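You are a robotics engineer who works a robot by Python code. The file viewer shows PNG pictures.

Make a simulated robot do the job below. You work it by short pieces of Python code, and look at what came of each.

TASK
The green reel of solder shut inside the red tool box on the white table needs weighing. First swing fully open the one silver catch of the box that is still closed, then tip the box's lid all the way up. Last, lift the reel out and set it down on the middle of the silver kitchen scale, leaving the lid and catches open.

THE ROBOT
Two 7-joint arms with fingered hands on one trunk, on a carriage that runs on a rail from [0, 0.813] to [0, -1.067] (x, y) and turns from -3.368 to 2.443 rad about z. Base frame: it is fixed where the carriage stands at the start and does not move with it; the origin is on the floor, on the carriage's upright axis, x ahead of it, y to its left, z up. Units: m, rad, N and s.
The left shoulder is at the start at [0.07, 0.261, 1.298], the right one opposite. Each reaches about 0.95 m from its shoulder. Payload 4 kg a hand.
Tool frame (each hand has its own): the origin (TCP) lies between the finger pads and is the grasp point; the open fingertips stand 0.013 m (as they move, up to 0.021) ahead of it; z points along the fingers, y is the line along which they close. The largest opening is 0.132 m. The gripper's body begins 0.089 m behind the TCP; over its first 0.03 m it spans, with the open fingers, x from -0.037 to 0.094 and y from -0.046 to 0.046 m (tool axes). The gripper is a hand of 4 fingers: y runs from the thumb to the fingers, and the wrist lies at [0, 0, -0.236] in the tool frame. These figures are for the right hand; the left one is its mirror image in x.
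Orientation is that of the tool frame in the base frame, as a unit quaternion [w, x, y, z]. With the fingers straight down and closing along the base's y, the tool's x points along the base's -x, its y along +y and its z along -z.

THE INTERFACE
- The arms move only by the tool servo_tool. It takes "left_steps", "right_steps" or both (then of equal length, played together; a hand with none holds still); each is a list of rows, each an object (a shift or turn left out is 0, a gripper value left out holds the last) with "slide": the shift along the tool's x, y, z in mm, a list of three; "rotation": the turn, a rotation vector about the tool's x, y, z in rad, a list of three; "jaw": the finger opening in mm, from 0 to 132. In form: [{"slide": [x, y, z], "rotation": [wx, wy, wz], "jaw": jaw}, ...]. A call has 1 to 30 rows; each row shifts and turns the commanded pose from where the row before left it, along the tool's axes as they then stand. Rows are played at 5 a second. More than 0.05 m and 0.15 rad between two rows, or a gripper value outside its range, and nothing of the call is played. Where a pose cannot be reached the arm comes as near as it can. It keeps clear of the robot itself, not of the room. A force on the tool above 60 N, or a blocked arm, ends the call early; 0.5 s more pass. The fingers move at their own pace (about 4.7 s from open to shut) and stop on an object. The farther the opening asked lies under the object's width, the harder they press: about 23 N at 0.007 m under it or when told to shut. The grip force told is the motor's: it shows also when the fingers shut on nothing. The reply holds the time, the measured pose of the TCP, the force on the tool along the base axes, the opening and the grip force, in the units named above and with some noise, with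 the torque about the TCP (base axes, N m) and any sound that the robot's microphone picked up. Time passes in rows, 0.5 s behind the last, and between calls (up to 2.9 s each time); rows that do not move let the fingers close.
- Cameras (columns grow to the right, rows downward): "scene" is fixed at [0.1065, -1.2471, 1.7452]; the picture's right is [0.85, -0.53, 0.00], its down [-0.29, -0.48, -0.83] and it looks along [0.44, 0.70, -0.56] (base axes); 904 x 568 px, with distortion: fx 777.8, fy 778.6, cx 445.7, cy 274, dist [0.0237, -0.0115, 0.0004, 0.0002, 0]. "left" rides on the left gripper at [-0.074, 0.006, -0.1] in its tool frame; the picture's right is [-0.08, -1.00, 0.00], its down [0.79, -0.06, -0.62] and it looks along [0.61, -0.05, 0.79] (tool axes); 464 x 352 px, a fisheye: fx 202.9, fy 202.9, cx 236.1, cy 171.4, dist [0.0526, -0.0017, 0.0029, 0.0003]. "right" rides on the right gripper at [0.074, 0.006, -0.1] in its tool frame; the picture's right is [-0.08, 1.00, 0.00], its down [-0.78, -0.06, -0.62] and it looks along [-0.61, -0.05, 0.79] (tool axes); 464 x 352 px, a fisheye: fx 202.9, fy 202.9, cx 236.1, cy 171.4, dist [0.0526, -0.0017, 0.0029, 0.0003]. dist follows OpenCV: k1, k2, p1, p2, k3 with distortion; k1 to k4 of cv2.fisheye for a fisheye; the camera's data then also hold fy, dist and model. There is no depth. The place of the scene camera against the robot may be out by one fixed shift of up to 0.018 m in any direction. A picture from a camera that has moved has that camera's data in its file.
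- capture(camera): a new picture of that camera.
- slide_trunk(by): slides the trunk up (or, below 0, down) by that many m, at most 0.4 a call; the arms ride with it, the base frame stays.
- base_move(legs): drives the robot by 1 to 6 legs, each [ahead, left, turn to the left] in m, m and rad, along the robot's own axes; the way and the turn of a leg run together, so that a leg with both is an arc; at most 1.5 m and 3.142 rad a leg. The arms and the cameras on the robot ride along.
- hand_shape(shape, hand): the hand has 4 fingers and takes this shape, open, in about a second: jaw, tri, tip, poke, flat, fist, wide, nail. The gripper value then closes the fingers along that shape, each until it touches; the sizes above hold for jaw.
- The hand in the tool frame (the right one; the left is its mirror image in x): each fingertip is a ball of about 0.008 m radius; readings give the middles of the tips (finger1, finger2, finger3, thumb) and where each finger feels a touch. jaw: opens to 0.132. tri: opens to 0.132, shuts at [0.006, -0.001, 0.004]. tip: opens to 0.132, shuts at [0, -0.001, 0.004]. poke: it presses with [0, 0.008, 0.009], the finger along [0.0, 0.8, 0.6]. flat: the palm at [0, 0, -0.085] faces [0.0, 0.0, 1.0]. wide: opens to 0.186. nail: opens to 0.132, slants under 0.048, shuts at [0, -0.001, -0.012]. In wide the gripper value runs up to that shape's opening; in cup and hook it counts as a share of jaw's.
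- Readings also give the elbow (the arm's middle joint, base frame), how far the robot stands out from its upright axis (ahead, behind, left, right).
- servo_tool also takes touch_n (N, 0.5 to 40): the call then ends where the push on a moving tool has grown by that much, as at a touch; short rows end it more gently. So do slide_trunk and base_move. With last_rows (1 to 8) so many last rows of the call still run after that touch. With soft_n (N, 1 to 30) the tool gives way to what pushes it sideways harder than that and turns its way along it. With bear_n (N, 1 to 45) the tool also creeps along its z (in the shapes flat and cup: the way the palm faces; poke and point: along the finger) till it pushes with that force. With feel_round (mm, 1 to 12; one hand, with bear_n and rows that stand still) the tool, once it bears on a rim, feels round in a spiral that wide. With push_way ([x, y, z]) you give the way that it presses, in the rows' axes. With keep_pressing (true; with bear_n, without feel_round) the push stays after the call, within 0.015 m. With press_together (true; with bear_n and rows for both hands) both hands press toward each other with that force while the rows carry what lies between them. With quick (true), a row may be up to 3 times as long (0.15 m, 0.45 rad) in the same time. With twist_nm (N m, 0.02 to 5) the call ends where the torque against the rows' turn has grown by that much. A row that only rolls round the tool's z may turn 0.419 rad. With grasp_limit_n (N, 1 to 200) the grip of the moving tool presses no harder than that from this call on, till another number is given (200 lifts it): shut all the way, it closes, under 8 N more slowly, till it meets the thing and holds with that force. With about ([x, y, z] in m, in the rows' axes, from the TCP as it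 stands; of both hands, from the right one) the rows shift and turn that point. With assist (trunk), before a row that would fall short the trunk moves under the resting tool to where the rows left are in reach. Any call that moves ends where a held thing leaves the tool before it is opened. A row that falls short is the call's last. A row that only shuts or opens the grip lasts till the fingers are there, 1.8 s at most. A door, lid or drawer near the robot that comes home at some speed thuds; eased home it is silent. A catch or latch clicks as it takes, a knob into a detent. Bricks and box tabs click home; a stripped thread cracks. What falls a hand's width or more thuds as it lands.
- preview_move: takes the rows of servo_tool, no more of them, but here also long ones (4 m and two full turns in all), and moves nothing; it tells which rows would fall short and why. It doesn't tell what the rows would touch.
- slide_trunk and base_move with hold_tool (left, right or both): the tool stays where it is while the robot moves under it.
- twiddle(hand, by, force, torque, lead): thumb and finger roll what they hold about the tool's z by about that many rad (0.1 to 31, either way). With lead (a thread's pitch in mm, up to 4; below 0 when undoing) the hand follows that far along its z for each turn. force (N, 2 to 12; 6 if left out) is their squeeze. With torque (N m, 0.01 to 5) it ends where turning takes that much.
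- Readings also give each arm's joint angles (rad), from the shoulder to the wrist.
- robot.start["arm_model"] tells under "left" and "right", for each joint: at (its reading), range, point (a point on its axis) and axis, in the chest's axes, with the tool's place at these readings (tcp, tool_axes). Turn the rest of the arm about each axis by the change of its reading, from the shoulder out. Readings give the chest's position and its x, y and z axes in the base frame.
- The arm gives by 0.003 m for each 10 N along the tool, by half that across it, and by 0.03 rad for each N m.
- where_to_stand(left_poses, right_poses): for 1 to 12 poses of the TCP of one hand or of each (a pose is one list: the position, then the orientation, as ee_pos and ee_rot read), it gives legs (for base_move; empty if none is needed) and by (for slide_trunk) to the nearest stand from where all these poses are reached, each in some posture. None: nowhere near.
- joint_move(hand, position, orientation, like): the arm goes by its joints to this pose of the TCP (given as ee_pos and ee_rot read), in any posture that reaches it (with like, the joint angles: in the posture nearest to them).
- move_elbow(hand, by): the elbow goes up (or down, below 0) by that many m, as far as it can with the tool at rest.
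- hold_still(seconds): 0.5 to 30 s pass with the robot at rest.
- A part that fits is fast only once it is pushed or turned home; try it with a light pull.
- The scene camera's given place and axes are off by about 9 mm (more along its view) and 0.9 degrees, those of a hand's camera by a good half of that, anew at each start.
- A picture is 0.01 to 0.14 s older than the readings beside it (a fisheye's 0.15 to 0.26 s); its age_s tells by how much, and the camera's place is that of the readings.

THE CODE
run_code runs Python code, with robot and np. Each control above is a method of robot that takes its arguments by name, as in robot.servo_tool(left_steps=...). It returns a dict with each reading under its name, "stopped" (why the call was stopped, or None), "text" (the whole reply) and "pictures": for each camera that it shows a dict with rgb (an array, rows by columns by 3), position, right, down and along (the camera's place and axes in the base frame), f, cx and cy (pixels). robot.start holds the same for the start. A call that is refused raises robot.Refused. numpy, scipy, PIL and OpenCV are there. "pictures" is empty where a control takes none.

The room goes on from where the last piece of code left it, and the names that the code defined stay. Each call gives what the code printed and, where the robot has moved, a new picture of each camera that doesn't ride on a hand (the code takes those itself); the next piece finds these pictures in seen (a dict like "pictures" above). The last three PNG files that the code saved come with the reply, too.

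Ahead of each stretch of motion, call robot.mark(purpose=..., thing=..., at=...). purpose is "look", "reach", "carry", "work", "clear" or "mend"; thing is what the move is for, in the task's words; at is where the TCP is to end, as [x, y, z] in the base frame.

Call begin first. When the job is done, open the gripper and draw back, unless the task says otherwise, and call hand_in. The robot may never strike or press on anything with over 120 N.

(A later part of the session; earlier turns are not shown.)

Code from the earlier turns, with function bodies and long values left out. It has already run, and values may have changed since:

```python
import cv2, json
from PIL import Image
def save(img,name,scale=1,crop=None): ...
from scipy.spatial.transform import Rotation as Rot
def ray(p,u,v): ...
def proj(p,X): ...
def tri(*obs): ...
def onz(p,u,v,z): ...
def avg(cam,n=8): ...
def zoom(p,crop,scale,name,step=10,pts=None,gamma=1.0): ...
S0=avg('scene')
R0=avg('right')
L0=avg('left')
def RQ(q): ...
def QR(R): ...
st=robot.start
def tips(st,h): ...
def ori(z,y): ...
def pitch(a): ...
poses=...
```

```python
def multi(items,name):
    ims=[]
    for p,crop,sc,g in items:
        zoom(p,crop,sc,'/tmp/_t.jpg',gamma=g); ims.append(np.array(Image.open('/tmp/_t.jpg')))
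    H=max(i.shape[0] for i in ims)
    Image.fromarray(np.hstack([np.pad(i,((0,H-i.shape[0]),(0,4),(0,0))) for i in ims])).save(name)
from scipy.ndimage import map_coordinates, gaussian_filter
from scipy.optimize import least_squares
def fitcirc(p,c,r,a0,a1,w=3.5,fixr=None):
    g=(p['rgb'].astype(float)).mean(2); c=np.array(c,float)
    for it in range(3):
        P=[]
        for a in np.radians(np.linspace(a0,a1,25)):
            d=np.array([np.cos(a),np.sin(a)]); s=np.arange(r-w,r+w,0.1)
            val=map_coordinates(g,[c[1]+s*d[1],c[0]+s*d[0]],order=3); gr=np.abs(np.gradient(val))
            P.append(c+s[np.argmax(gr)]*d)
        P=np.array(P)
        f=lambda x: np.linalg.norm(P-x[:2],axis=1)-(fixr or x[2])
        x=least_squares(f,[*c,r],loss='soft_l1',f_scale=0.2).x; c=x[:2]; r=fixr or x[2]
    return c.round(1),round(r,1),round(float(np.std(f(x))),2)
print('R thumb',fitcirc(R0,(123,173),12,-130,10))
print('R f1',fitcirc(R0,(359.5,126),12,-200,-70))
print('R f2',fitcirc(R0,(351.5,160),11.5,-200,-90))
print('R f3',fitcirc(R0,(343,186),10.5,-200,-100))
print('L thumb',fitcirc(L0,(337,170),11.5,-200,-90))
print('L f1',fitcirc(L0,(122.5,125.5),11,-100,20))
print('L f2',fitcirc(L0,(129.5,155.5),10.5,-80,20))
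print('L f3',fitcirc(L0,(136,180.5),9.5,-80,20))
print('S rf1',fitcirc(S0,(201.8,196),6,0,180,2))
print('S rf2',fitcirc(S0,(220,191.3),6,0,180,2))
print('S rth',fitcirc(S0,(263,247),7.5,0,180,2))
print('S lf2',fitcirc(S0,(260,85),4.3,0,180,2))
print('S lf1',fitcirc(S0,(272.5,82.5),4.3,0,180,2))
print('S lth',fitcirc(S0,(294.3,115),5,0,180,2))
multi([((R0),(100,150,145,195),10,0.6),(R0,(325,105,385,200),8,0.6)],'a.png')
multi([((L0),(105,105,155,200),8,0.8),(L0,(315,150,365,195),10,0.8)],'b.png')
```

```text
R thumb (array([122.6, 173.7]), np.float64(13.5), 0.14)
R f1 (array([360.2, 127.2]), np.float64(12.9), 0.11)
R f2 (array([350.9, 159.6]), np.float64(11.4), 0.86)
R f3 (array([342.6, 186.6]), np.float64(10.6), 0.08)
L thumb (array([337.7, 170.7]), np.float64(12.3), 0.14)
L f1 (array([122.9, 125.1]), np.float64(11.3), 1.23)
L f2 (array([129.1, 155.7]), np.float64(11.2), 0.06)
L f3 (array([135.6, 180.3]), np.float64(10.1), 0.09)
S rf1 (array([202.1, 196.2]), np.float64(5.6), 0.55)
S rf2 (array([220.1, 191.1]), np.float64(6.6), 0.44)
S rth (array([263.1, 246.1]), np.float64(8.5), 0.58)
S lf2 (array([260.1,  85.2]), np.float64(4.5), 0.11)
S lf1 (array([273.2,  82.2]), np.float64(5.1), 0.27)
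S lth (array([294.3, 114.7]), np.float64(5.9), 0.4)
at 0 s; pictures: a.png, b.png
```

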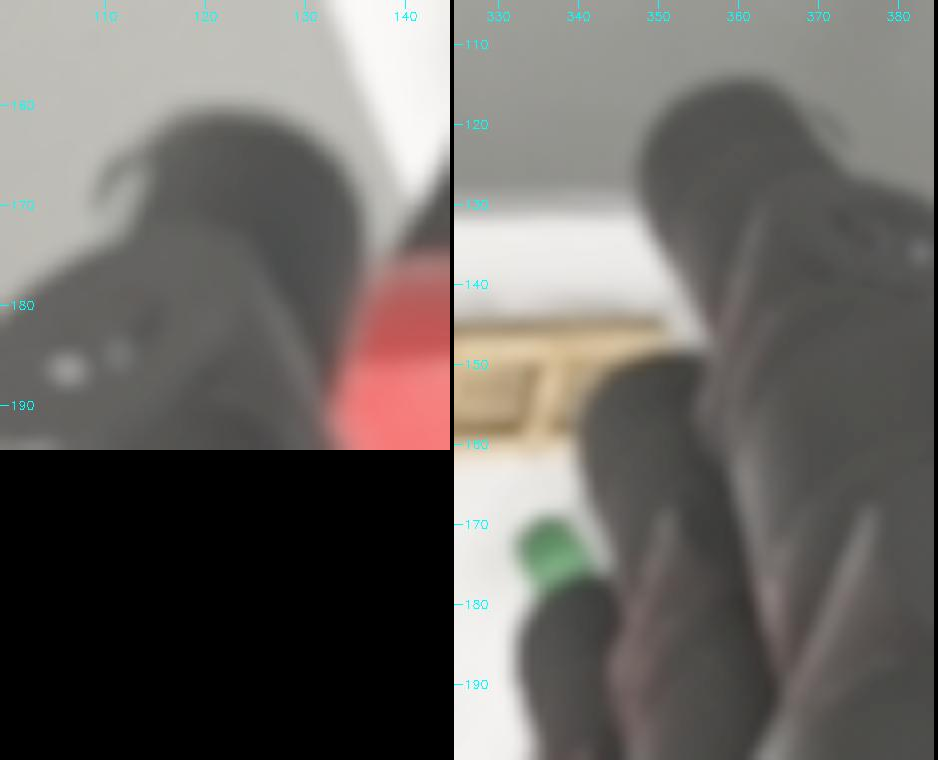

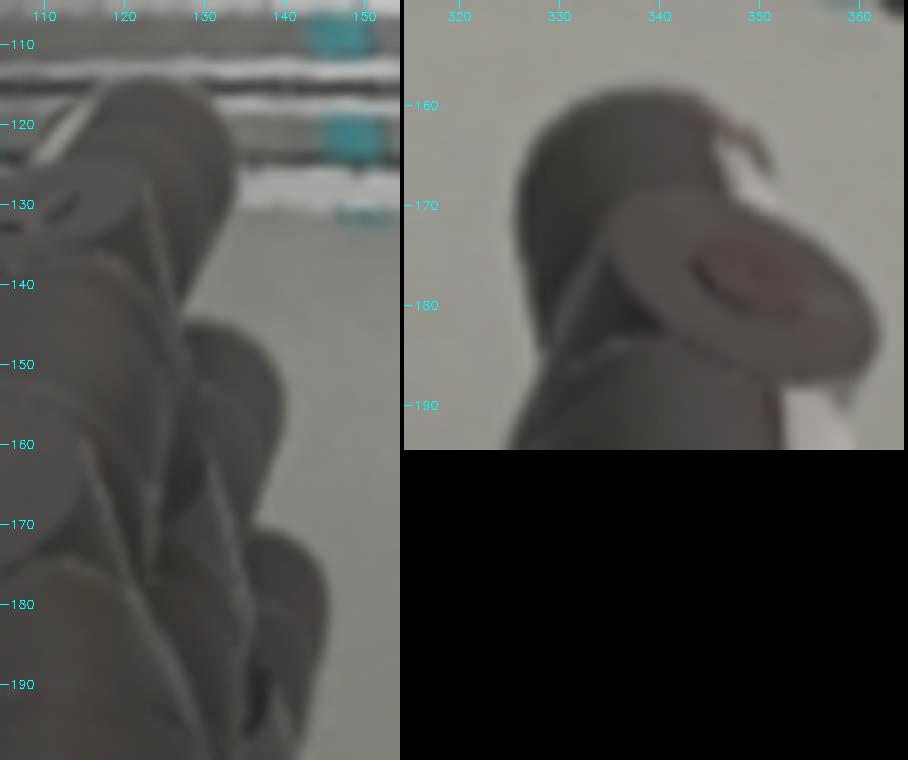

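```python
def corr(p,d):
    A=np.stack([p['right'],p['down'],p['along']],1); U,_,Vt=np.linalg.svd(A); A=U@Vt
    q=dict(p); q['position']=np.array(p['position'])+A@d[:3]; B=A@Rot.from_rotvec(d[3:]).as_matrix()
    q['right'],q['down'],q['along']=B.T; return q
S0['cam']='scene';R0['cam']='right';L0['cam']='left'
nomR=np.array([[0.023,0.074,0.005],[0,0.074,0.005],[-0.023,0.074,0.005],[0,-0.076,0.004]]); nomL=nomR*[-1,1,1]
def camtool(p,h):  # tool pose from the given camera pose
    s=1 if h=='right' else -1
    return None
tR=np.array(st['right_ee_pos'])+RQ(st['right_ee_rot']).apply(nomR); tL=np.array(st['left_ee_pos'])+RQ(st['left_ee_rot']).apply(nomL)
anch=[(R0,tR[3],122.6,173.7,.7),(R0,tR[0],360.2,127.2,.7),(R0,tR[1],351,159.7,.7),(R0,tR[2],342.6,186.6,.7),
(L0,tL[3],337.7,170.7,.7),(L0,tL[0],122.3,125.8,1),(L0,tL[1],129.1,155.7,.7),(L0,tL[2],135.6,180.3,.7),
(S0,tR[0],201.6,195.3,1),(S0,tR[1],220.1,191.1,1),(S0,tR[3],263.1,246.1,1.2),(S0,tL[1],260.1,85.2,1),(S0,tL[0],272.8,82.4,1),(S0,tL[3],294.3,114.7,1.2)]
PTS={
'button':[(S0,306.8,248.8),(L0,137.3,15),(R0,398.5,145.5)],
'disp':[(S0,296.5,239),(L0,120,17.8),(R0,408,145.3)],
'eraser':[(S0,389,359),(L0,295,28),(R0,303,144.5)],
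'boxb':[(S0,452.7,424.5),(L0,358,38),(R0,248.3,150.3)],
'seam':[(S0,453.7,373.8),(L0,381,43.5),(R0,250.7,169.8)],
'tab':[(S0,469.5,389.5),(L0,405.5,58),(R0,226.5,174)],
'tcorner':[(L0,438.5,89.5),(R0,130.5,146.5)],
'tray':[(S0,389.5,349),(L0,291,22.5),(R0,307,147.5)],
'seam2':[(S0,609,541),(R0,138.7,175.6)],
'pin2':[(S0,566,491.5),(R0,156.3,178)],
'tab2':[(S0,576,537),(R0,148.5,166)],
'piv2':[(S0,563,511),(R0,160,169)],
'h1':[(S0,546,366.5),(R0,217,206.5)],
'h2':[(S0,613,428.5),(R0,171.5,207.5)],
'lip1':[(S0,501.5,432.5),(R0,199,170.3),(L0,421,65.5)],
'lip2':[(S0,528,462),(R0,177.8,171.5),(L0,434,72.5)],
'm1':[(S0,698.5,365.3),(R0,230.7,231)],
'm2':[(S0,825,464),(R0,178.5,231.3)],
'tape':[(S0,504.3,303),(R0,301.5,201)],
'green':[(S0,413.7,291),(R0,336.5,173.5)],
'pencap':[(S0,281,208),(L0,75,17.5),(R0,429.5,149)],
}
CAMS=['scene','right','left']
def BA(verbose=True):
    names=list(PTS); X0=np.concatenate([np.zeros(18)]+[tri(*PTS[n])[0] for n in names])
    sig=np.array([.012,.012,.015,.012,.012,.012]+[.004,.004,.007,.008,.008,.008]*2)
    def f(x):
        D={c:x[6*i:6*i+6] for i,c in enumerate(CAMS)}; cache={}
        def C(p):
            if id(p) not in cache: cache[id(p)]=corr(p,D[p['cam']])
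            return cache[id(p)]
        r=[x[:18]/sig]
        for p,X,u,v,s in anch: r.append((proj(C(p),X)[0]-[u,v])/s)
        for i,n in enumerate(names):
            for p,u,v in PTS[n]: r.append((proj(C(p),x[18+3*i:21+3*i])[0]-[u,v])/0.9)
        return np.concatenate(r)
    s=least_squares(f,X0,loss='soft_l1',f_scale=1.5,x_scale=0.01); x=s.x
    D={c:x[6*i:6*i+6] for i,c in enumerate(CAMS)}
    W={n:x[18+3*i:21+3*i] for i,n in enumerate(names)}
    if verbose:
        for c in CAMS: print(c,D[c].round(4))
        print('anch',[ (proj(corr(p,D[p['cam']]),X)[0]-[u,v]).round(1).tolist() for p,X,u,v,s_ in anch])
        for n in names: print(n,W[n].round(4),[(proj(corr(p,D[p['cam']]),W[n])[0]-[u,v]).round(1).tolist() for p,u,v in PTS[n]])
    return D,W
D,W=BA()
def CC(p): return corr(p,D[p['cam']])
```

```text
scene [ 0.0019  0.0057 -0.0179 -0.0067  0.0045 -0.0113]
right [ 0.0006 -0.0027  0.0074 -0.002   0.0025 -0.004 ]
left [-0.0004 -0.0021 -0.0065 -0.0078  0.0089 -0.0036]
anch [[-0.1, 0.2], [-0.2, 0.1], [0.2, -0.1], [0.0, -0.3], [0.0, -0.3], [-0.3, 0.2], [-0.1, -0.1], [0.2, 0.1], [0.3, 0.3], [-0.1, 0.1], [-0.1, -0.5], [-0.1, -0.2], [-0.1, 0.2], [-0.3, -0.2]]
button [0.6346 0.2051 0.768 ] [[-0.3, 0.1], [-0.0, -0.1], [-0.1, 0.4]]
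disp [0.6324 0.2607 0.7666] [[-0.1, -0.2], [-0.1, -0.0], [-0.4, -0.1]]
eraser [ 0.6196 -0.2304  0.7594] [[0.3, -0.0], [0.2, 0.1], [0.6, -0.4]]
boxb [ 0.6387 -0.4332  0.7491] [[0.3, -0.3], [-0.3, 0.2], [-0.4, -0.5]]
seam [ 0.6371 -0.4333  0.8691] [[-0.2, -0.2], [-0.2, -0.4], [-1.0, -0.2]]
tab [ 0.623  -0.5044  0.8971] [[0.4, -0.4], [-0.0, 0.2], [-0.0, -1.1]]
tcorner [ 0.581  -0.88    0.7499] [[0.5, -0.1], [0.2, -0.4]]
tray [ 0.6303 -0.2143  0.7679] [[0.6, 0.2], [-0.0, 0.7], [1.1, 0.1]]
seam2 [ 0.6422 -0.8189  0.8633] [[-0.1, 0.2], [0.1, 0.6]]
pin2 [ 0.6311 -0.7384  0.8879] [[0.2, -0.2], [-0.1, -0.9]]
tab2 [ 0.6205 -0.7796  0.8416] [[-0.2, 0.2], [0.1, 0.8]]
piv2 [ 0.6311 -0.7378  0.8452] [[-0.0, 0.0], [0.0, 0.1]]
h1 [ 0.7397 -0.5473  0.9248] [[0.0, -0.1], [-0.0, -0.2]]
h2 [ 0.7393 -0.7063  0.9252] [[-0.0, 0.1], [0.0, 0.2]]
lip1 [ 0.6242 -0.592   0.8765] [[-0.1, 0.2], [0.2, 0.4], [0.0, 0.1]]
lip2 [ 0.6236 -0.6606  0.8764] [[-0.1, 0.3], [0.7, 0.3], [0.5, 0.1]]
m1 [ 1.1383 -0.5416  0.7451] [[-0.0, 0.0], [0.0, 0.1]]
m2 [ 1.1332 -0.83    0.7443] [[-0.0, 0.0], [0.0, 0.0]]
tape [ 0.9122 -0.2016  0.7654] [[0.0, -0.0], [-0.0, -0.1]]
green [ 0.767  -0.0665  0.7657] [[-0.2, 0.3], [0.2, 0.6]]
pencap [0.6586 0.4258 0.7624] [[-0.1, -0.0], [-0.2, 0.2], [-0.8, 0.2]]
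at 0 s; pictures: none, as the robot has not moved
```

```python
AM=st['arm_model']['right']
def fk(q,base=(0,0,1.297)):  # base: y, heading, chest z
    R=np.eye(3); t=np.zeros(3); pts=[]
    for i in range(7):
        a=np.array(AM['axis'][i]); a=a/np.linalg.norm(a); p=np.array(AM['point'][i]); pts.append(R@p+t)
        Ri=Rot.from_rotvec(a*(q[i]-AM['at'][i])).as_matrix(); t=R@(p-Ri@p)+t; R=R@Ri
    B=Rot.from_rotvec([0,0,base[1]]).as_matrix(); o=np.array([0,base[0],base[2]])
    return B@(R@np.array(AM['tcp'])+t)+o, Rot.from_matrix(B@R@np.array(AM['tool_axes']).T), [B@p+o for p in pts]
lo,hi=np.array(AM['range']).T
def ik(P,R,q0,base):
    def f(q):
        p,r,_=fk(q,base)
        return np.concatenate([(p-P)*100,(r*R.inv()).as_rotvec()*20,(q-q0)*0.1,0.03*((q-(lo+hi)/2)/((hi-lo)/2))**3*3])
    q=least_squares(f,np.clip(q0,lo+.03,hi-.03),bounds=(lo+.02,hi-.02)).x
    p,r,pts=fk(q,base); return q,np.linalg.norm(p-P),pts
def simpath(way,base,q0,n=5):
    q=np.array(q0); P,R,_=fk(q,base); print('start',P.round(3))
    for P1,R1 in way:
        P1=np.array(P1); rv=(R1*R.inv()).as_rotvec(); emax=0
        for s in np.linspace(0,1,n+1)[1:]:
            q,e,pts=ik(P+(P1-P)*s,Rot.from_rotvec(rv*s)*R,q,base); emax=max(e,emax)
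        print(P1.round(2),'err',round(emax,4),q.round(2),'elbow',pts[3].round(2)); P,R=P1,R1
way=[([0.55,-0.505,0.9],ori(pitch(15),[0,1,0])),([0.61,-0.505,0.89],ori(pitch(10),[0,1,0])),
([0.61,-0.47,0.84],ori(pitch(10),[0,0,-1])),
([0.62,-0.626,0.875],ori(pitch(5),[0,0,-1])),
([0.69,-0.626,1.03],ori(pitch(40),[0,0,-1])),
([0.89,-0.626,1.07],ori(pitch(75),[-1,0,0])),
([0.74,-0.72,0.78],ori(pitch(80),[0,1,0])),
([0.74,-0.52,0.78],ori(pitch(80),[0,1,0]))]
for b in [(-0.4,0.7,1.297),(-0.4,0.9,1.297),(-0.45,1.047,1.297)]:
    print(b); simpath(way,b,st['right_joint angles'])
```

```text
(-0.4, 0.7, 1.297)
start [ 0.534 -0.543  1.282]
[ 0.55 -0.5   0.9 ] err 0.0475 [ 2.21  2.55 -2.55  2.44 -2.84  0.81  2.38] elbow [ 0.19 -0.87  1.1 ]
[ 0.61 -0.5   0.89] err 0.0557 [ 2.29  2.55 -2.55  2.28 -2.84  0.62  2.29] elbow [ 0.21 -0.86  1.08]
[ 0.61 -0.47  0.84] err 0.1114 [ 2.26  2.55 -2.55  2.27 -2.84  0.59  0.73] elbow [ 0.2  -0.86  1.09]
[ 0.62 -0.63  0.88] err 0.0865 [ 2.15  2.55 -2.5   1.97 -2.84  0.12  0.7 ] elbow [ 0.19 -0.88  1.11]
[ 0.69 -0.63  1.03] err 0.0262 [ 2.05  2.13 -2.09  2.3  -2.55  1.16  1.05] elbow [ 0.32 -0.9   1.2 ]
[ 0.89 -0.63  1.07] err 0.0 [ 1.64  1.39 -1.64  1.03 -1.65  1.33  0.35] elbow [ 0.53 -0.77  1.3 ]
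[ 0.74 -0.72  0.78] err 0.0 [ 0.85  1.5  -1.74  1.21 -1.3   0.57  1.89] elbow [ 0.49 -0.81  1.25]
[ 0.74 -0.52  0.78] err 0.0 [ 0.9   1.23 -1.47  1.32 -1.82  0.88  2.47] elbow [ 0.53 -0.74  1.2 ]
(-0.4, 0.9, 1.297)
start [ 0.552 -0.434  1.282]
[ 0.55 -0.5   0.9 ] err 0.052 [ 1.99  2.55 -2.37  2.49 -2.84  0.97  2.64] elbow [ 0.26 -0.85  1.15]
[ 0.61 -0.5   0.89] err 0.0448 [ 2.08  2.55 -2.38  2.32 -2.84  0.78  2.53] elbow [ 0.27 -0.84  1.13]
[ 0.61 -0.47  0.84] err 0.0448 [ 2.2   2.55 -2.54  2.16 -2.84  0.62  0.86] elbow [ 0.28 -0.82  1.1 ]
[ 0.62 -0.63  0.88] err 0.0471 [ 1.84  2.55 -2.3   2.06 -2.84  0.33  1.01] elbow [ 0.25 -0.87  1.2 ]
[ 0.69 -0.63  1.03] err 0.0356 [ 1.6   2.39 -1.82  2.32 -2.54  0.94  1.18] elbow [ 0.31 -0.88  1.28]
[ 0.89 -0.63  1.07] err 0.0 [ 1.31  1.73 -1.36  1.13 -1.6   1.3   0.32] elbow [ 0.52 -0.76  1.31]
[ 0.74 -0.72  0.78] err 0.0 [ 0.77  1.68 -2.04  1.3  -0.7   0.29  1.49] elbow [ 0.53 -0.76  1.3 ]
[ 0.74 -0.52  0.78] err 0.0 [ 0.66  1.49 -1.44  1.42 -1.7   0.68  2.51] elbow [ 0.56 -0.71  1.25]
(-0.45, 1.047, 1.297)
start [ 0.551 -0.403  1.282]
[ 0.55 -0.5   0.9 ] err 0.0647 [ 1.96  2.55 -2.35  2.49 -2.84  1.08  2.77] elbow [ 0.33 -0.86  1.16]
[ 0.61 -0.5   0.89] err 0.0489 [ 2.03  2.55 -2.32  2.4  -2.84  1.    2.69] elbow [ 0.33 -0.86  1.15]
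[ 0.61 -0.47  0.84] err 0.0494 [ 2.14  2.55 -2.47  2.24 -2.84  0.85  1.02] elbow [ 0.34 -0.84  1.11]
[ 0.62 -0.63  0.88] err 0.0518 [ 1.74  2.55 -2.22  2.23 -2.84  0.73  1.25] elbow [ 0.32 -0.88  1.23]
[ 0.69 -0.63  1.03] err 0.0406 [ 1.46  2.47 -1.79  2.39 -2.62  0.95  1.38] elbow [ 0.35 -0.88  1.32]
[ 0.89 -0.63  1.07] err 0.0 [ 1.14  1.9  -1.36  1.21 -1.47  1.2   0.38] elbow [ 0.53 -0.77  1.34]
[ 0.74 -0.72  0.78] err 0.0 [ 1.01  1.79 -2.36  1.39 -0.63  0.21  1.48] elbow [ 0.55 -0.76  1.31]
[ 0.74 -0.52  0.78] err 0.0 [ 0.53  1.58 -1.43  1.46 -1.66  0.58  2.62] elbow [ 0.59 -0.69  1.28]
at 0 s; pictures: none, as the robot has not moved
```

```python
AX=[np.array(a)/np.linalg.norm(a) for a in AM['axis']]; PT=[np.array(p) for p in AM['point']]
KS=[np.array([[0,-a[2],a[1]],[a[2],0,-a[0]],[-a[1],a[0],0]]) for a in AX]; K2=[k@k for k in KS]
TA=Rot.from_matrix(np.array(AM['tool_axes']).T).as_matrix(); TCP0=np.array(AM['tcp']); AT=np.array(AM['at'])
def fkj(q,base):
    c,s=np.cos(base[1]),np.sin(base[1]); R=np.array([[c,-s,0],[s,c,0],[0,0,1.]]); t=np.array([0,base[0],base[2]]); pts=[];ax=[]
    for i in range(7):
        pts.append(R@PT[i]+t); ax.append(R@AX[i]); d=q[i]-AT[i]
        Ri=np.eye(3)+np.sin(d)*KS[i]+(1-np.cos(d))*K2[i]; t=R@(PT[i]-Ri@PT[i])+t; R=R@Ri
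    p=R@TCP0+t; pts=np.array(pts); ax=np.array(ax)
    return p,R@TA,pts,np.vstack([np.cross(ax,p-pts).T,ax.T])
mid=(lo+hi)/2; half=(hi-lo)/2
def ik2(P,R,q,base,it=40,g=0.15):
    q=np.array(q,float); Rm=R.as_matrix()
    for k in range(it):
        p,r,pts,J=fkj(q,base); e=np.concatenate([P-p,0.3*Rot.from_matrix(Rm@r.T).as_rotvec()]); J=J*np.array([1,1,1,.3,.3,.3])[:,None]
        Ji=J.T@np.linalg.inv(J@J.T+1e-4*np.eye(6)); dq=Ji@e
        if k<it-5: dq+=(np.eye(7)-Ji@J)@(-g*((q-mid)/half)**5/half*3)
        m=np.abs(dq).max(); 
        if m>0.3: dq*=0.3/m
        q=np.clip(q+dq,lo,hi)
    p,r,pts,J=fkj(q,base); return q,np.linalg.norm(P-p)+0.2*Rot.from_matrix(Rm@r.T).magnitude(),pts
def margin(q): return np.minimum(q-lo,hi-q).min()
def sols(P,R,base,n=25):
    rng=np.random.default_rng(0); out=[]
    for _ in range(n):
        q,e,pts=ik2(np.array(P),R,mid+half*rng.uniform(-.8,.8,7),base,it=150,g=0.5)
        if e<0.002 and not any(np.abs(q-o[0]).max()<0.35 for o in out): out.append((q,pts))
    return out
def simpath(way,base,q0,n=6):
    q=np.array(q0); P,R,_=fk(q,base)
    for P1,R1 in way:
        P1=np.array(P1); rv=(R1*R.inv()).as_rotvec(); emax=0; mm=9
        for s in np.linspace(0,1,n+1)[1:]:
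            q,e,pts=ik2(P+(P1-P)*s,Rot.from_rotvec(rv*s)*R,q,base,it=15); emax=max(e,emax); mm=min(mm,margin(q))
        print('  ',P1.round(2),'err',round(emax,3),'marg',round(mm,2),q.round(2),'elbow',pts[3].round(2)); P,R=P1,R1
for b in [(-0.25,0.5,1.297),(-0.4,0.5,1.297),(-0.3,0.8,1.297),(-0.5,0.8,1.297)]:
    print(b)
    for q,pts in sols(*way[0],b):
        print(' sol',q.round(2),round(margin(q),2),pts[3].round(2))
        if q[5]>0 : simpath(way[1:],b,q)
```

```text
0.89 -0.63  1.07] err 0.544 marg 0.0 [ 1.58  0.33  1.62  1.12  1.76  1.38 -0.97] elbow [ 0.56 -0.41  1.3 ]
   [ 0.74 -0.72  0.78] err 0.0 marg 0.49 [1.14 0.4  2.07 1.24 2.06 1.12 0.19] elbow [ 0.53 -0.45  1.14]
   [ 0.74 -0.52  0.78] err 0.0 marg 0.34 [ 1.2  -0.07  1.99  1.54  2.15  1.08  0.35] elbow [ 0.49 -0.28  1.15]
 sol [-0.79  0.2   0.19  2.05 -1.26 -0.41  0.09] 0.37 [ 0.02 -0.63  1.02]
 sol [-0.62 -0.19  0.64  2.07 -2.13  0.22  0.76] 0.21 [-0.01 -0.49  0.98]
   [ 0.61 -0.5   0.89] err 0.0 marg 0.23 [-0.51 -0.04  0.53  1.87 -1.85  0.02  0.49] elbow [ 0.05 -0.52  0.96]
   [ 0.61 -0.47  0.84] err 0.0 marg 0.4 [-0.55  0.21  0.19  1.72 -1.74 -0.38 -1.02] elbow [ 0.08 -0.6   0.97]
   [ 0.62 -0.63  0.88] err 0.0 marg 0.34 [-0.82  0.65  0.24  1.63 -1.79 -0.6  -0.46] elbow [ 0.13 -0.74  1.08]
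   [ 0.69 -0.63  1.03] err 0.0 marg 0.24 [-0.74  0.86  0.64  2.27  0.45 -1.07 -2.34] elbow [ 0.21 -0.77  1.11]
   [ 0.89 -0.63  1.07] err 0.0 marg 0.16 [-1.    2.08  0.53  1.1   1.97 -1.01 -2.78] elbow [ 0.5  -0.64  1.38]
   [ 0.74 -0.72  0.78] err 0.19 marg 0.0 [-1.15  1.98  0.23  1.29  2.19 -0.36 -1.34] elbow [ 0.48 -0.67  1.33]
   [ 0.74 -0.52  0.78] err 0.168 marg 0.0 [-1.15  2.29  0.07  1.62  1.29 -0.19 -0.08] elbow [ 0.53 -0.58  1.37]
 sol [-0.35  1.28 -0.98  2.07 -1.   -1.48  0.77] 0.44 [ 0.33 -0.77  1.17]
 sol [-0.07  1.36 -1.06  2.39  2.36  1.59 -2.65] 0.13 [ 0.37 -0.76  1.19]
   [ 0.61 -0.5   0.89] err 0.0 marg 0.15 [ 0.    1.31 -1.03  2.22  2.34  1.49 -2.63] elbow [ 0.37 -0.75  1.17]
   [ 0.61 -0.47  0.84] err 0.283 marg 0.0 [ 1.35  0.61 -2.57  2.03  2.86  2.01 -3.  ] elbow [ 0.55 -0.48  1.2 ]
   [ 0.62 -0.63  0.88] err 0.286 marg 0.0 [ 1.28  1.23 -2.57  1.98  2.36  1.78 -3.  ] elbow [ 0.46 -0.69  1.23]
   [ 0.69 -0.63  1.03] err 0.197 marg 0.0 [-0.75  2.57 -0.64  2.26  2.75  0.92 -3.  ] elbow [ 0.49 -0.53  1.5 ]
   [ 0.89 -0.63  1.07] err 0.035 marg 0.0 [-0.99  2.08  0.53  1.1   1.97 -1.01 -2.78] elbow [ 0.5  -0.64  1.38]
   [ 0.74 -0.72  0.78] err 0.19 marg 0.0 [-1.15  1.98  0.23  1.29  2.19 -0.36 -1.34] elbow [ 0.48 -0.67  1.33]
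   [ 0.74 -0.52  0.78] err 0.168 marg 0.0 [-1.15  2.29  0.07  1.62  1.29 -0.19 -0.08] elbow [ 0.53 -0.58  1.37]
 sol [ 1.2  -0.15  2.49  2.36  0.57 -1.93  2.7 ] 0.08 [ 0.46 -0.25  1.14]
 sol [ 2.7   1.89  2.27  2.07 -1.02 -1.45  0.75] 0.27 [ 0.32 -0.77  1.16]
(-0.4, 0.5, 1.297)
 sol [-0.58  0.12  0.03  2.36  2.38  0.74  2.47] 0.15 [ 0.05 -0.72  0.97]
   [ 0.61 -0.5   0.89] err 0.0 marg 0.18 [-0.44  0.1   0.1   2.2   2.35  0.6   2.49] elbow [ 0.09 -0.69  0.95]
   [ 0.61 -0.47  0.84] err 0.0 marg 0.33 [-0.29  0.39 -0.32  2.04  2.08  0.97  1.38] elbow [ 0.19 -0.75  0.96]
   [ 0.62 -0.63  0.88] err 0.0 marg 0.37 [-0.59  0.65 -0.06  2.14  2.07  0.87  1.68] elbow [ 0.17 -0.86  1.03]
   [ 0.69 -0.63  1.03] err 0.31 marg 0.0 [-0.48  2.18 -0.04  2.44  2.86  1.13  2.22] elbow [ 0.44 -0.8   1.47]
   [ 0.89 -0.63  1.07] err 0.152 marg 0.0 [-1.    2.57 -0.15  1.11  2.86 -0.73  3.  ] elbow [ 0.53 -0.64  1.44]
   [ 0.74 -0.72  0.78] err 0.609 marg 0.0 [-1.15  2.57 -0.35  1.18  2.86 -0.49  3.  ] elbow [ 0.54 -0.64  1.39]
   [ 0.74 -0.52  0.78] err 0.657 marg 0.0 [-1.15  2.57 -0.27  1.41  2.86 -0.2   3.  ] elbow [ 0.54 -0.64  1.39]
 sol [-0.42  0.54 -0.53  2.04 -1.16 -1.15  0.08] 0.48 [ 0.18 -0.8   0.99]
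 sol [ 0.26  0.98 -1.2   2.36  2.42  1.75 -3.  ] 0.0 [ 0.39 -0.82  1.08]
   [ 0.61 -0.5   0.89] err 0.0 marg 0.01 [ 0.34  0.98 -1.21  2.19  2.41  1.64 -2.93] elbow [ 0.4  -0.81  1.08]
   [ 0.61 -0.47  0.84] err 0.299 marg 0.0 [ 1.38  0.34 -2.57  1.99  2.86  1.97 -3.  ] elbow [ 0.54 -0.52  1.2 ]
   [ 0.62 -0.63  0.88] err 0.304 marg 0.0 [ 1.42  0.63 -2.57  2.09  2.86  2.01 -3.  ] elbow [ 0.55 -0.63  1.23]
   [ 0.69 -0.63  1.03] err 0.63 marg 0.0 [-0.82  2.57 -0.26  2.35  2.86  0.96 -3.  ] elbow [ 0.5  -0.66  1.48]
   [ 0.89 -0.63  1.07] err 0.206 marg 0.0 [-1.03  2.25  0.57  1.28  1.91 -0.96 -2.44] elbow [ 0.52 -0.73  1.4 ]
   [ 0.74 -0.72  0.78] err 0.15 marg 0.0 [-1.15  2.23  0.05  1.58  1.48 -0.18 -0.34] elbow [ 0.52 -0.75  1.36]
   [ 0.74 -0.52  0.78] err 0.206 marg 0.0 [-1.15  2.54  0.17  1.65  1.24 -0.28  0.23] elbow [ 0.55 -0.64  1.39]
 sol [ 2.94  2.36  2.27  2.05 -1.03 -1.43  0.24] 0.03 [ 0.27 -0.83  1.02]
(-0.3, 0.8, 1.297)
 sol [-0.99  0.04  0.34  2.08 -1.49 -0.5   0.42] 0.16 [ 0.05 -0.66  1.07]
 sol [ 0.78 -0.39  2.53  2.1  -2.02  1.51 -0.3 ] 0.01 [ 0.3  -0.18  1.03]
   [ 0.61 -0.5   0.89] err 0.0 marg 0.01 [ 0.76 -0.36  2.37  1.95 -2.    1.38 -0.36] elbow [ 0.32 -0.19  1.02]
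   [ 0.61 -0.47  0.84] err 0.0 marg 0.0 [ 0.77 -0.4   2.39  1.79 -1.94  1.31 -2.11] elbow [ 0.31 -0.18  1.03]
   [ 0.62 -0.63  0.88] err 0.0 marg 0.03 [ 0.27 -0.25  2.01  1.67 -1.71  1.15 -1.79] elbow [ 0.25 -0.33  0.94]
   [ 0.69 -0.63  1.03] err 0.0 marg 0.14 [-0.46  0.32  1.4   2.15 -2.37  1.39 -0.09] elbow [ 0.24 -0.64  0.99]
   [ 0.89 -0.63  1.07] err 0.0 marg 0.48 [-0.45  1.41  0.76  0.97 -1.89  1.48  0.08] elbow [ 0.51 -0.69  1.25]
   [ 0.74 -0.72  0.78] err 0.0 marg 0.53 [-0.61  0.89  0.77  1.03 -2.04  1.16  1.44] elbow [ 0.38 -0.72  1.1 ]
   [ 0.74 -0.52  0.78] err 0.0 marg 0.54 [-0.45  1.08  0.25  1.36 -2.06  1.11  2.09] elbow [ 0.44 -0.7   1.13]
 sol [-0.47  1.36 -0.89  2.43  2.32  1.9  -2.48] 0.08 [ 0.47 -0.7   1.2 ]
   [ 0.61 -0.5   0.89] err 0.0 marg 0.1 [-0.41  1.36 -0.84  2.28  2.35  1.8  -2.44] elbow [ 0.48 -0.7   1.2 ]
   [ 0.61 -0.47  0.84] err 0.221 marg 0.0 [ 1.16  0.83 -2.57  2.08  2.86  2.01 -3.  ] elbow [ 0.59 -0.45  1.17]
   [ 0.62 -0.63  0.88] err 0.214 marg 0.0 [ 0.97  1.22 -2.57  2.    2.6   2.01 -3.  ] elbow [ 0.56 -0.6   1.19]
   [ 0.69 -0.63  1.03] err 0.124 marg 0.0 [-0.68  2.42 -1.01  2.38  2.66  1.13 -2.93] elbow [ 0.55 -0.49  1.49]
   [ 0.89 -0.63  1.07] err 0.0 marg 0.05 [ 0.3   1.82 -0.66  1.4   1.75 -1.05 -2.63] elbow [ 0.5  -0.69  1.38]
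   [ 0.74 -0.72  0.78] err 0.0 marg 0.67 [ 0.22  1.65 -1.38  1.44  1.83 -0.3  -1.07] elbow [ 0.51 -0.69  1.3 ]
   [ 0.74 -0.52  0.78] err 0.0 marg 0.78 [ 0.21  1.54 -1.11  1.74  1.05 -0.64 -0.26] elbow [ 0.52 -0.67  1.26]
 sol [ 0.99 -0.14  2.54  2.44  0.86 -1.83  3.  ] 0.0 [ 0.42 -0.2   1.07]
 sol [-0.96 -0.1   0.62  2.39  2.62  0.36  2.58] 0.12 [ 0.02 -0.63  1.06]
   [ 0.61 -0.5   0.89] err 0.0 marg 0.14 [-0.79 -0.04  0.67  2.25  2.57  0.31  2.6 ] elbow [ 0.06 -0.61  1.02]
   [ 0.61 -0.47  0.84] err 0.0 marg 0.27 [-0.8   0.21  0.3   2.17  2.02  0.67  1.59] elbow [ 0.13 -0.66  1.02]
   [ 0.62 -0.63  0.88] err 0.0 marg 0.28 [-0.8  -0.04  0.8   2.08  1.78  0.09  1.89] elbow [ 0.06 -0.62  1.02]
   [ 0.69 -0.63  1.03] err 0.489 marg 0.0 [-1.15  0.46  1.47  2.51  2.86  1.11  0.96] elbow [ 0.17 -0.78  1.16]
   [ 0.89 -0.63  1.07] err 0.579 marg 0.0 [ 1.7   0.54  1.69  1.4   1.67  1.3  -1.18] elbow [ 0.6  -0.37  1.33]
   [ 0.74 -0.72  0.78] err 0.0 marg 0.24 [ 1.16  0.69  2.33  1.43  2.05  1.06 -0.03] elbow [ 0.59 -0.44  1.17]
   [ 0.74 -0.52  0.78] err 0.0 marg 0.31 [1.14 0.14 2.1  1.71 2.27 1.17 0.24] elbow [ 0.52 -0.25  1.13]
 sol [ 2.49  1.86  2.21  2.12 -0.95 -1.81  0.97] 0.2 [ 0.44 -0.72  1.18]
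(-0.5, 0.8, 1.297)
 sol [-0.62  0.06 -0.01  2.41  2.1   0.97  2.67] 0.11 [ 0.12 -0.78  0.98]
   [ 0.61 -0.5   0.89] err 0.0 marg 0.13 [-0.51  0.02  0.12  2.26  2.09  0.81  2.69] elbow [ 0.14 -0.75  0.96]
   [ 0.61 -0.47  0.84] err 0.0 marg 0.28 [-0.38  0.28 -0.2   2.07  1.98  1.13  1.41] elbow [ 0.23 -0.77  0.95]
   [ 0.62 -0.63  0.88] err 0.0 marg 0.29 [-0.74  0.4   0.09  2.22  1.96  0.97  1.64] elbow [ 0.2  -0.88  1.02]
   [ 0.69 -0.63  1.03] err 0.229 marg 0.0 [-0.05  0.12  0.98  2.51  2.86  1.7  -0.01] elbow [ 0.29 -0.68  0.93]
   [ 0.89 -0.63  1.07] err 0.036 marg 0.0 [ 1.62  0.14  1.65  1.56  1.73  1.32 -0.93] elbow [ 0.55 -0.43  1.31]
   [ 0.74 -0.72  0.78] err 0.0 marg 0.4 [1.21 0.17 2.17 1.72 2.23 1.1  0.18] elbow [ 0.53 -0.46  1.15]
   [ 0.74 -0.52  0.78] err 0.0 marg 0.21 [ 1.27 -0.19  2.09  1.71  2.16  0.97  0.58] elbow [ 0.45 -0.35  1.17]
 sol [-0.52  0.32 -0.37  2.04 -1.26 -1.25  0.05] 0.47 [ 0.21 -0.82  0.97]
 sol [ 2.89  2.41  2.29  2.06 -1.02 -1.71  0.29] 0.08 [ 0.37 -0.83  1.01]
at 0 s; pictures: none, as the robot has not moved
```

```python
def rows_from(P,R,poses,jaws=None):
    rows=[]
    for i,(P1,R1) in enumerate(poses):
        r={'slide':(R.inv().apply(np.array(P1)-P)*1000).round(3).tolist(),'rotation':(R.inv()*R1).as_rotvec().round(5).tolist()}
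        if jaws is not None and jaws[i] is not None: r['jaw']=float(jaws[i])
        rows.append(r); P,R=np.array(P1),R1
    return rows
Pc=np.array(st['right_ee_pos']); Rc=RQ(st['right_ee_rot'])
def virt(way,b):
    B=Rot.from_rotvec([0,0,-b[1]])
    return [(B.apply(np.array(P)-[0,b[0],b[2]-1.297]),B*R) for P,R in way]
import time
t0=time.time()
r=robot.preview_move(right_steps=rows_from(Pc,Rc,virt(way,(-0.3,0.6,1.1))))
print(r,time.time()-t0)
```

```text
{'stopped': None, 'text': 'right hand would fall short: row 1, 2, 3, 4, 5 (row 1: joint 4 at its end (1 is at the shoulder); short by 0.101 m and 0.75 rad; another posture of the arm reaches the last pose; with assist the robot looks for a place from which the rows are in reach)\nright fingertips at the last pose, as now bent (base frame): [[0.511, -0.527, 0.968], [0.529, -0.539, 0.972], [0.548, -0.552, 0.976], [0.445, -0.662, 0.973]]', 'right hand would fall short': 'row 1, 2, 3, 4, 5 (row 1: joint 4 at its end (1 is at the shoulder); short by 0.101 m and 0.75 rad; another posture of the arm reaches the last pose; with assist the robot looks for a place from which the rows are in reach)', 'right fingertips at the last pose, as now bent (base frame)': [[0.511, -0.527, 0.968], [0.529, -0.539, 0.972], [0.548, -0.552, 0.976], [0.445, -0.662, 0.973]], 'pictures': {}} 0.5303125381469727
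at 0 s; pictures: scene
```

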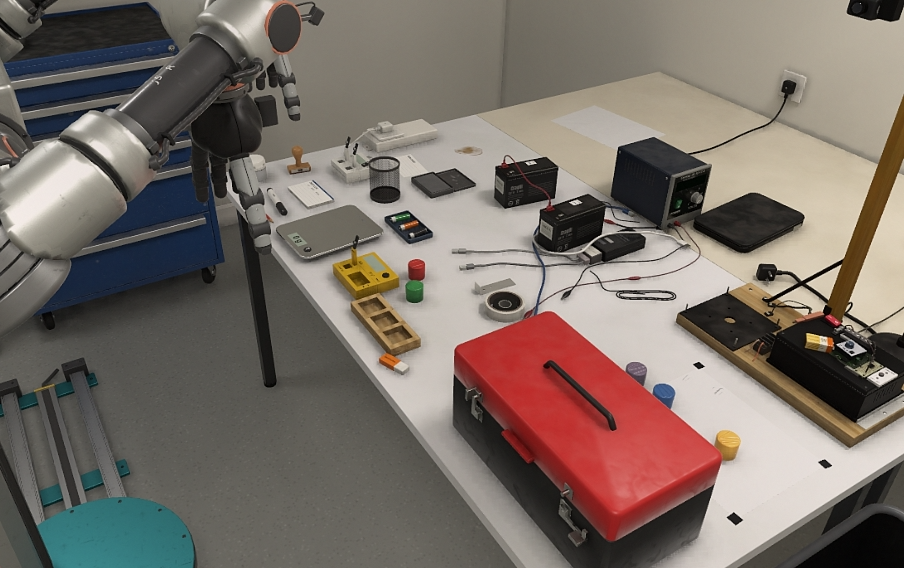

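```python
H=np.array([0.842,-0.626,0.867])
def lidpt(th,rel=(-0.218,0,0.008)): return H+Rot.from_rotvec([0,np.radians(th),0]).apply(rel)
def lidori(p): return Rot.from_rotvec([0,np.radians(p),0])*ori([1,0,0],[0,0,-1])
def mkway(pc=20):
    w=[([0.55,-0.505,0.92],ori(pitch(pc),[0,1,0])),([0.61,-0.505,0.89],ori(pitch(pc),[0,1,0])),
    ([0.61,-0.47,0.84],lidori(pc)),([0.58,-0.47,0.85],lidori(pc)),([0.58,-0.626,0.88],lidori(10))]
    for th,p in[(0,10),(25,20),(50,35),(75,52),(105,72)]: w.append((lidpt(th),lidori(p)))
    return w
for z in(1.297,1.2):
  for y in(-0.1,-0.2,-0.3,-0.4):
    for h in(0.3,0.55,0.8):
        r=robot.preview_move(right_steps=rows_from(Pc,Rc,virt(mkway(),(y,h,z))))
        print((y,h,z),r['text'].split('\n')[0][:150])
```

```text
(-0.1, 0.3, 1.297) right hand would fall short: row 2, 3, 4, 5, 6, 7, 10 (row 2: joint 2, 3, 5 at its end (1 is at the shoulder); short by 0.062 m and 0.0 rad; no clear 
(-0.1, 0.55, 1.297) right hand would fall short: row 1, 2, 3, 4, 5, 6, 10 (row 1: joint 2, 5 at its end (1 is at the shoulder); short by 0.057 m and 0.175 rad; no clear p
(-0.1, 0.8, 1.297) right hand would fall short: row 1, 2, 3, 4, 5, 6, 7, 8, 10 (row 1: joint 2, 4 at its end (1 is at the shoulder); short by 0.261 m and 0.768 rad; anot
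(-0.2, 0.3, 1.297) right hand would fall short: row 1, 2, 3, 4, 5, 6, 7, 9, 10 (row 1: joint 4 at its end (1 is at the shoulder); short by 0.157 m and 0.524 rad; another
(-0.2, 0.55, 1.297) right hand would fall short: row 1, 2, 3, 4, 5, 6, 7 (row 1: joint 4 at its end (1 is at the shoulder); short by 0.188 m and 0.663 rad; another postur
(-0.2, 0.8, 1.297) right hand would fall short: row 1, 2, 3, 4, 5, 6, 7 (row 1: joint 2, 4 at its end (1 is at the shoulder); short by 0.243 m and 0.82 rad; another post
(-0.3, 0.3, 1.297) right hand would fall short: row 1, 2, 3, 4, 5, 6, 7 (row 1: joint 4 at its end (1 is at the shoulder); short by 0.205 m and 0.646 rad; another postur
(-0.3, 0.55, 1.297) right hand would fall short: row 1, 2, 3, 4, 5, 6, 7 (row 1: joint 4 at its end (1 is at the shoulder); short by 0.208 m and 0.75 rad; another posture
(-0.3, 0.8, 1.297) right hand would fall short: row 1, 2, 3, 4, 5, 6, 7 (row 1: joint 4 at its end (1 is at the shoulder); short by 0.237 m and 0.89 rad; another posture
(-0.4, 0.3, 1.297) right hand would fall short: row 1, 2, 3, 4, 5, 6, 7, 8 (row 1: joint 4 at its end (1 is at the shoulder); short by 0.246 m and 0.698 rad; another pos
(-0.4, 0.55, 1.297) right hand would fall short: row 1, 2, 3, 4, 5, 6, 7, 8 (row 1: joint 4 at its end (1 is at the shoulder); short by 0.224 m and 0.768 rad; another pos
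(-0.4, 0.8, 1.297) right hand would fall short: row 1, 2, 3, 4, 5, 6, 7, 8 (row 1: joint 4 at its end (1 is at the shoulder); short by 0.228 m and 0.89 rad; another post
(-0.1, 0.3, 1.2) right hand would fall short: row 3, 4, 10 (row 3: joint 2, 3 at its end (1 is at the shoulder); short by 0.027 m and 0.663 rad; no clear posture reach
(-0.1, 0.55, 1.2) right hand would fall short: row 1, 2, 3, 4, 5, 6, 10 (row 1: joint 2, 5 at its end (1 is at the shoulder); short by 0.031 m and 0.122 rad; no clear p
(-0.1, 0.8, 1.2) right hand would fall short: row 1, 2, 3, 4, 5, 6, 7, 8, 10 (row 1: joint 2, 4 at its end (1 is at the shoulder); short by 0.203 m and 0.698 rad; the 
(-0.2, 0.3, 1.2) right hand would fall short: row 1, 2, 3, 4, 5, 10 (row 1: joint 4 at its end (1 is at the shoulder); short by 0.116 m and 0.506 rad; the last pose is
(-0.2, 0.55, 1.2) right hand would fall short: row 1, 2, 3, 4, 5, 6 (row 1: joint 4 at its end (1 is at the shoulder); short by 0.132 m and 0.628 rad; another posture o
(-0.2, 0.8, 1.2) right hand would fall short: row 1, 2, 3, 4, 5, 6, 7, 8 (row 1: joint 4 at its end (1 is at the shoulder); short by 0.188 m and 0.785 rad; another pos
(-0.3, 0.3, 1.2) right hand would fall short: row 1, 2, 3, 4, 5, 6, 7, 8, 10 (row 1: joint 4 at its end (1 is at the shoulder); short by 0.154 m and 0.611 rad; another
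(-0.3, 0.55, 1.2) right hand would fall short: row 1, 2, 3, 4, 5, 6, 7 (row 1: joint 4 at its end (1 is at the shoulder); short by 0.145 m and 0.716 rad; another postur
(-0.3, 0.8, 1.2) right hand would fall short: row 1, 2, 3, 4, 5, 6, 7 (row 1: joint 4 at its end (1 is at the shoulder); short by 0.17 m and 0.838 rad; another posture
(-0.4, 0.3, 1.2) right hand would fall short: row 1, 2, 3, 4, 5, 6, 7, 10 (row 1: joint 4 at its end (1 is at the shoulder); short by 0.187 m and 0.628 rad; another po
(-0.4, 0.55, 1.2) right hand would fall short: row 1, 2, 3, 4, 5, 6, 7 (row 1: joint 4 at its end (1 is at the shoulder); short by 0.163 m and 0.733 rad; another postur
(-0.4, 0.8, 1.2) right hand would fall short: row 1, 2, 3, 4, 5, 6, 7, 8 (row 1: joint 4 at its end (1 is at the shoulder); short by 0.158 m and 0.838 rad; another pos
at 0 s; pictures: scene
```

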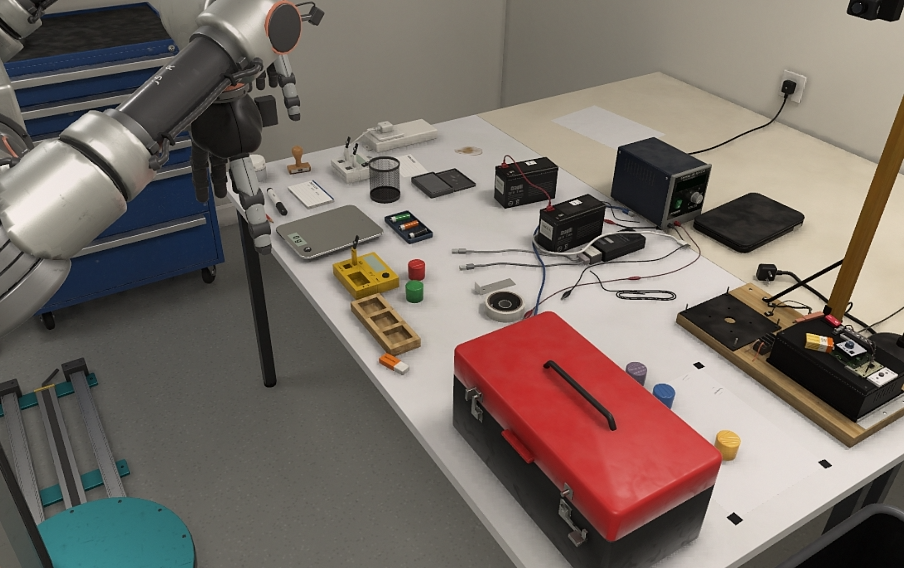

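```python
def dense(way,ds=0.03,da=0.15):
    out=[(np.array(way[0][0],float),way[0][1])]
    for P1,R1 in way[1:]:
        P,R=out[-1]; P1=np.array(P1,float); rv=(R1*R.inv()).as_rotvec()
        n=max(1,int(np.ceil(max(np.linalg.norm(P1-P)/ds,np.linalg.norm(rv)/da))))
        out+=[(P+(P1-P)*s,Rot.from_rotvec(rv*s)*R) for s in np.linspace(0,1,n+1)[1:]]
    return out
def run(dw,b,q,g):
    Q=[];E=[]
    for P,R in dw:
        q,e,pts=ik2(P,R,q,b,it=7,g=g); Q.append(q);E.append(pts[3])
        if e>0.003: return -1+len(Q)/len(dw)*0.5,np.array(Q),np.array(E)
    Q=np.array(Q)
    return min(min(margin(q) for q in Q),np.abs(Q[:,5]).min(),Q[:,3].min()-0.4),Q,np.array(E)
def startsols(P,R,b):
    out=[]
    for q2 in(0.1,0.5,0.9):
        for w in([-1.4,-0.8,0.1],[1.8,0.8,2.5],[1.8,0.8,-2.5],[-2,0.5,0.7]):
            q,e,pts=ik2(np.array(P),R,[-0.5,q2,0]+[2.0]+w,b,it=25,g=0)
            if e<0.002 and margin(q)>0.1 and not any(np.abs(q-o).max()<0.2 for o in out): out.append(q)
    return out
t0=time.time(); res=[]
dw=dense(mkway(),0.06,0.3)
for z in(1.297,1.2,1.38):
  for y in(-0.15,-0.25,-0.35,-0.5):
    for h in(0.35,0.6,0.85):
        b=(y,h,z)
        for q in startsols(*dw[0],b):
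            s=[run(dw,b,q,g)[0] for g in(0,0.3)]
            res.append((min(s)+0.3*max(s),b,q,s))
res.sort(key=lambda r:-r[0])
for r in res[:15]: print(r[1],r[2].round(2),np.round(r[3],2))
print(time.time()-t0)
```

```text
(-0.5, 0.35, 1.38) [-0.19  0.14 -0.62  1.69 -1.22 -0.98 -0.09] [0.39 0.46]
(-0.5, 0.6, 1.38) [-0.43 -0.03 -0.22  1.81 -1.38 -0.8  -0.09] [0.34 0.32]
(-0.5, 0.6, 1.38) [-0.36  0.22 -0.46  1.82 -1.23 -1.07  0.01] [0.32 0.32]
(-0.5, 0.35, 1.297) [-0.17  0.13 -0.65  1.93 -1.09 -1.11 -0.36] [0.31 0.35]
(-0.5, 0.35, 1.38) [-0.3  -0.09 -0.37  1.68 -1.38 -0.72 -0.19] [0.28 0.4 ]
(-0.35, 0.35, 1.38) [-0.4   0.43 -0.44  1.87 -1.13 -0.84  0.03] [0.3  0.34]
(-0.35, 0.35, 1.297) [-0.41  0.44 -0.42  2.14 -0.94 -0.97 -0.25] [0.29 0.29]
(-0.35, 0.35, 1.38) [-0.47  0.18 -0.21  1.86 -1.19 -0.6  -0.15] [0.28 0.33]
(-0.35, 0.35, 1.297) [-0.47  0.18 -0.25  2.14 -0.92 -0.77 -0.51] [0.28 0.29]
(-0.5, 0.35, 1.297) [-0.29 -0.13 -0.42  1.92 -1.19 -0.84 -0.54] [0.23 0.35]
(-0.5, 0.85, 1.38) [-0.6  -0.01 -0.06  1.91 -1.38 -0.87  0.05] [0.22 0.22]
(-0.5, 0.6, 1.297) [-0.43 -0.07 -0.26  2.06 -1.21 -0.9  -0.42] [0.17 0.16]
(-0.5, 0.35, 1.2) [-0.05  0.12 -0.72  2.16 -0.97 -1.35 -0.63] [0.15 0.19]
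(-0.5, 0.6, 1.297) [-0.35  0.21 -0.47  2.07 -1.13 -1.18 -0.26] [0.16 0.16]
(-0.5, 0.85, 1.38) [-0.57  0.26 -0.28  1.92 -1.25 -1.15  0.14] [0.1  0.22]
5.707676887512207
at 0 s; pictures: none, as the robot has not moved
```

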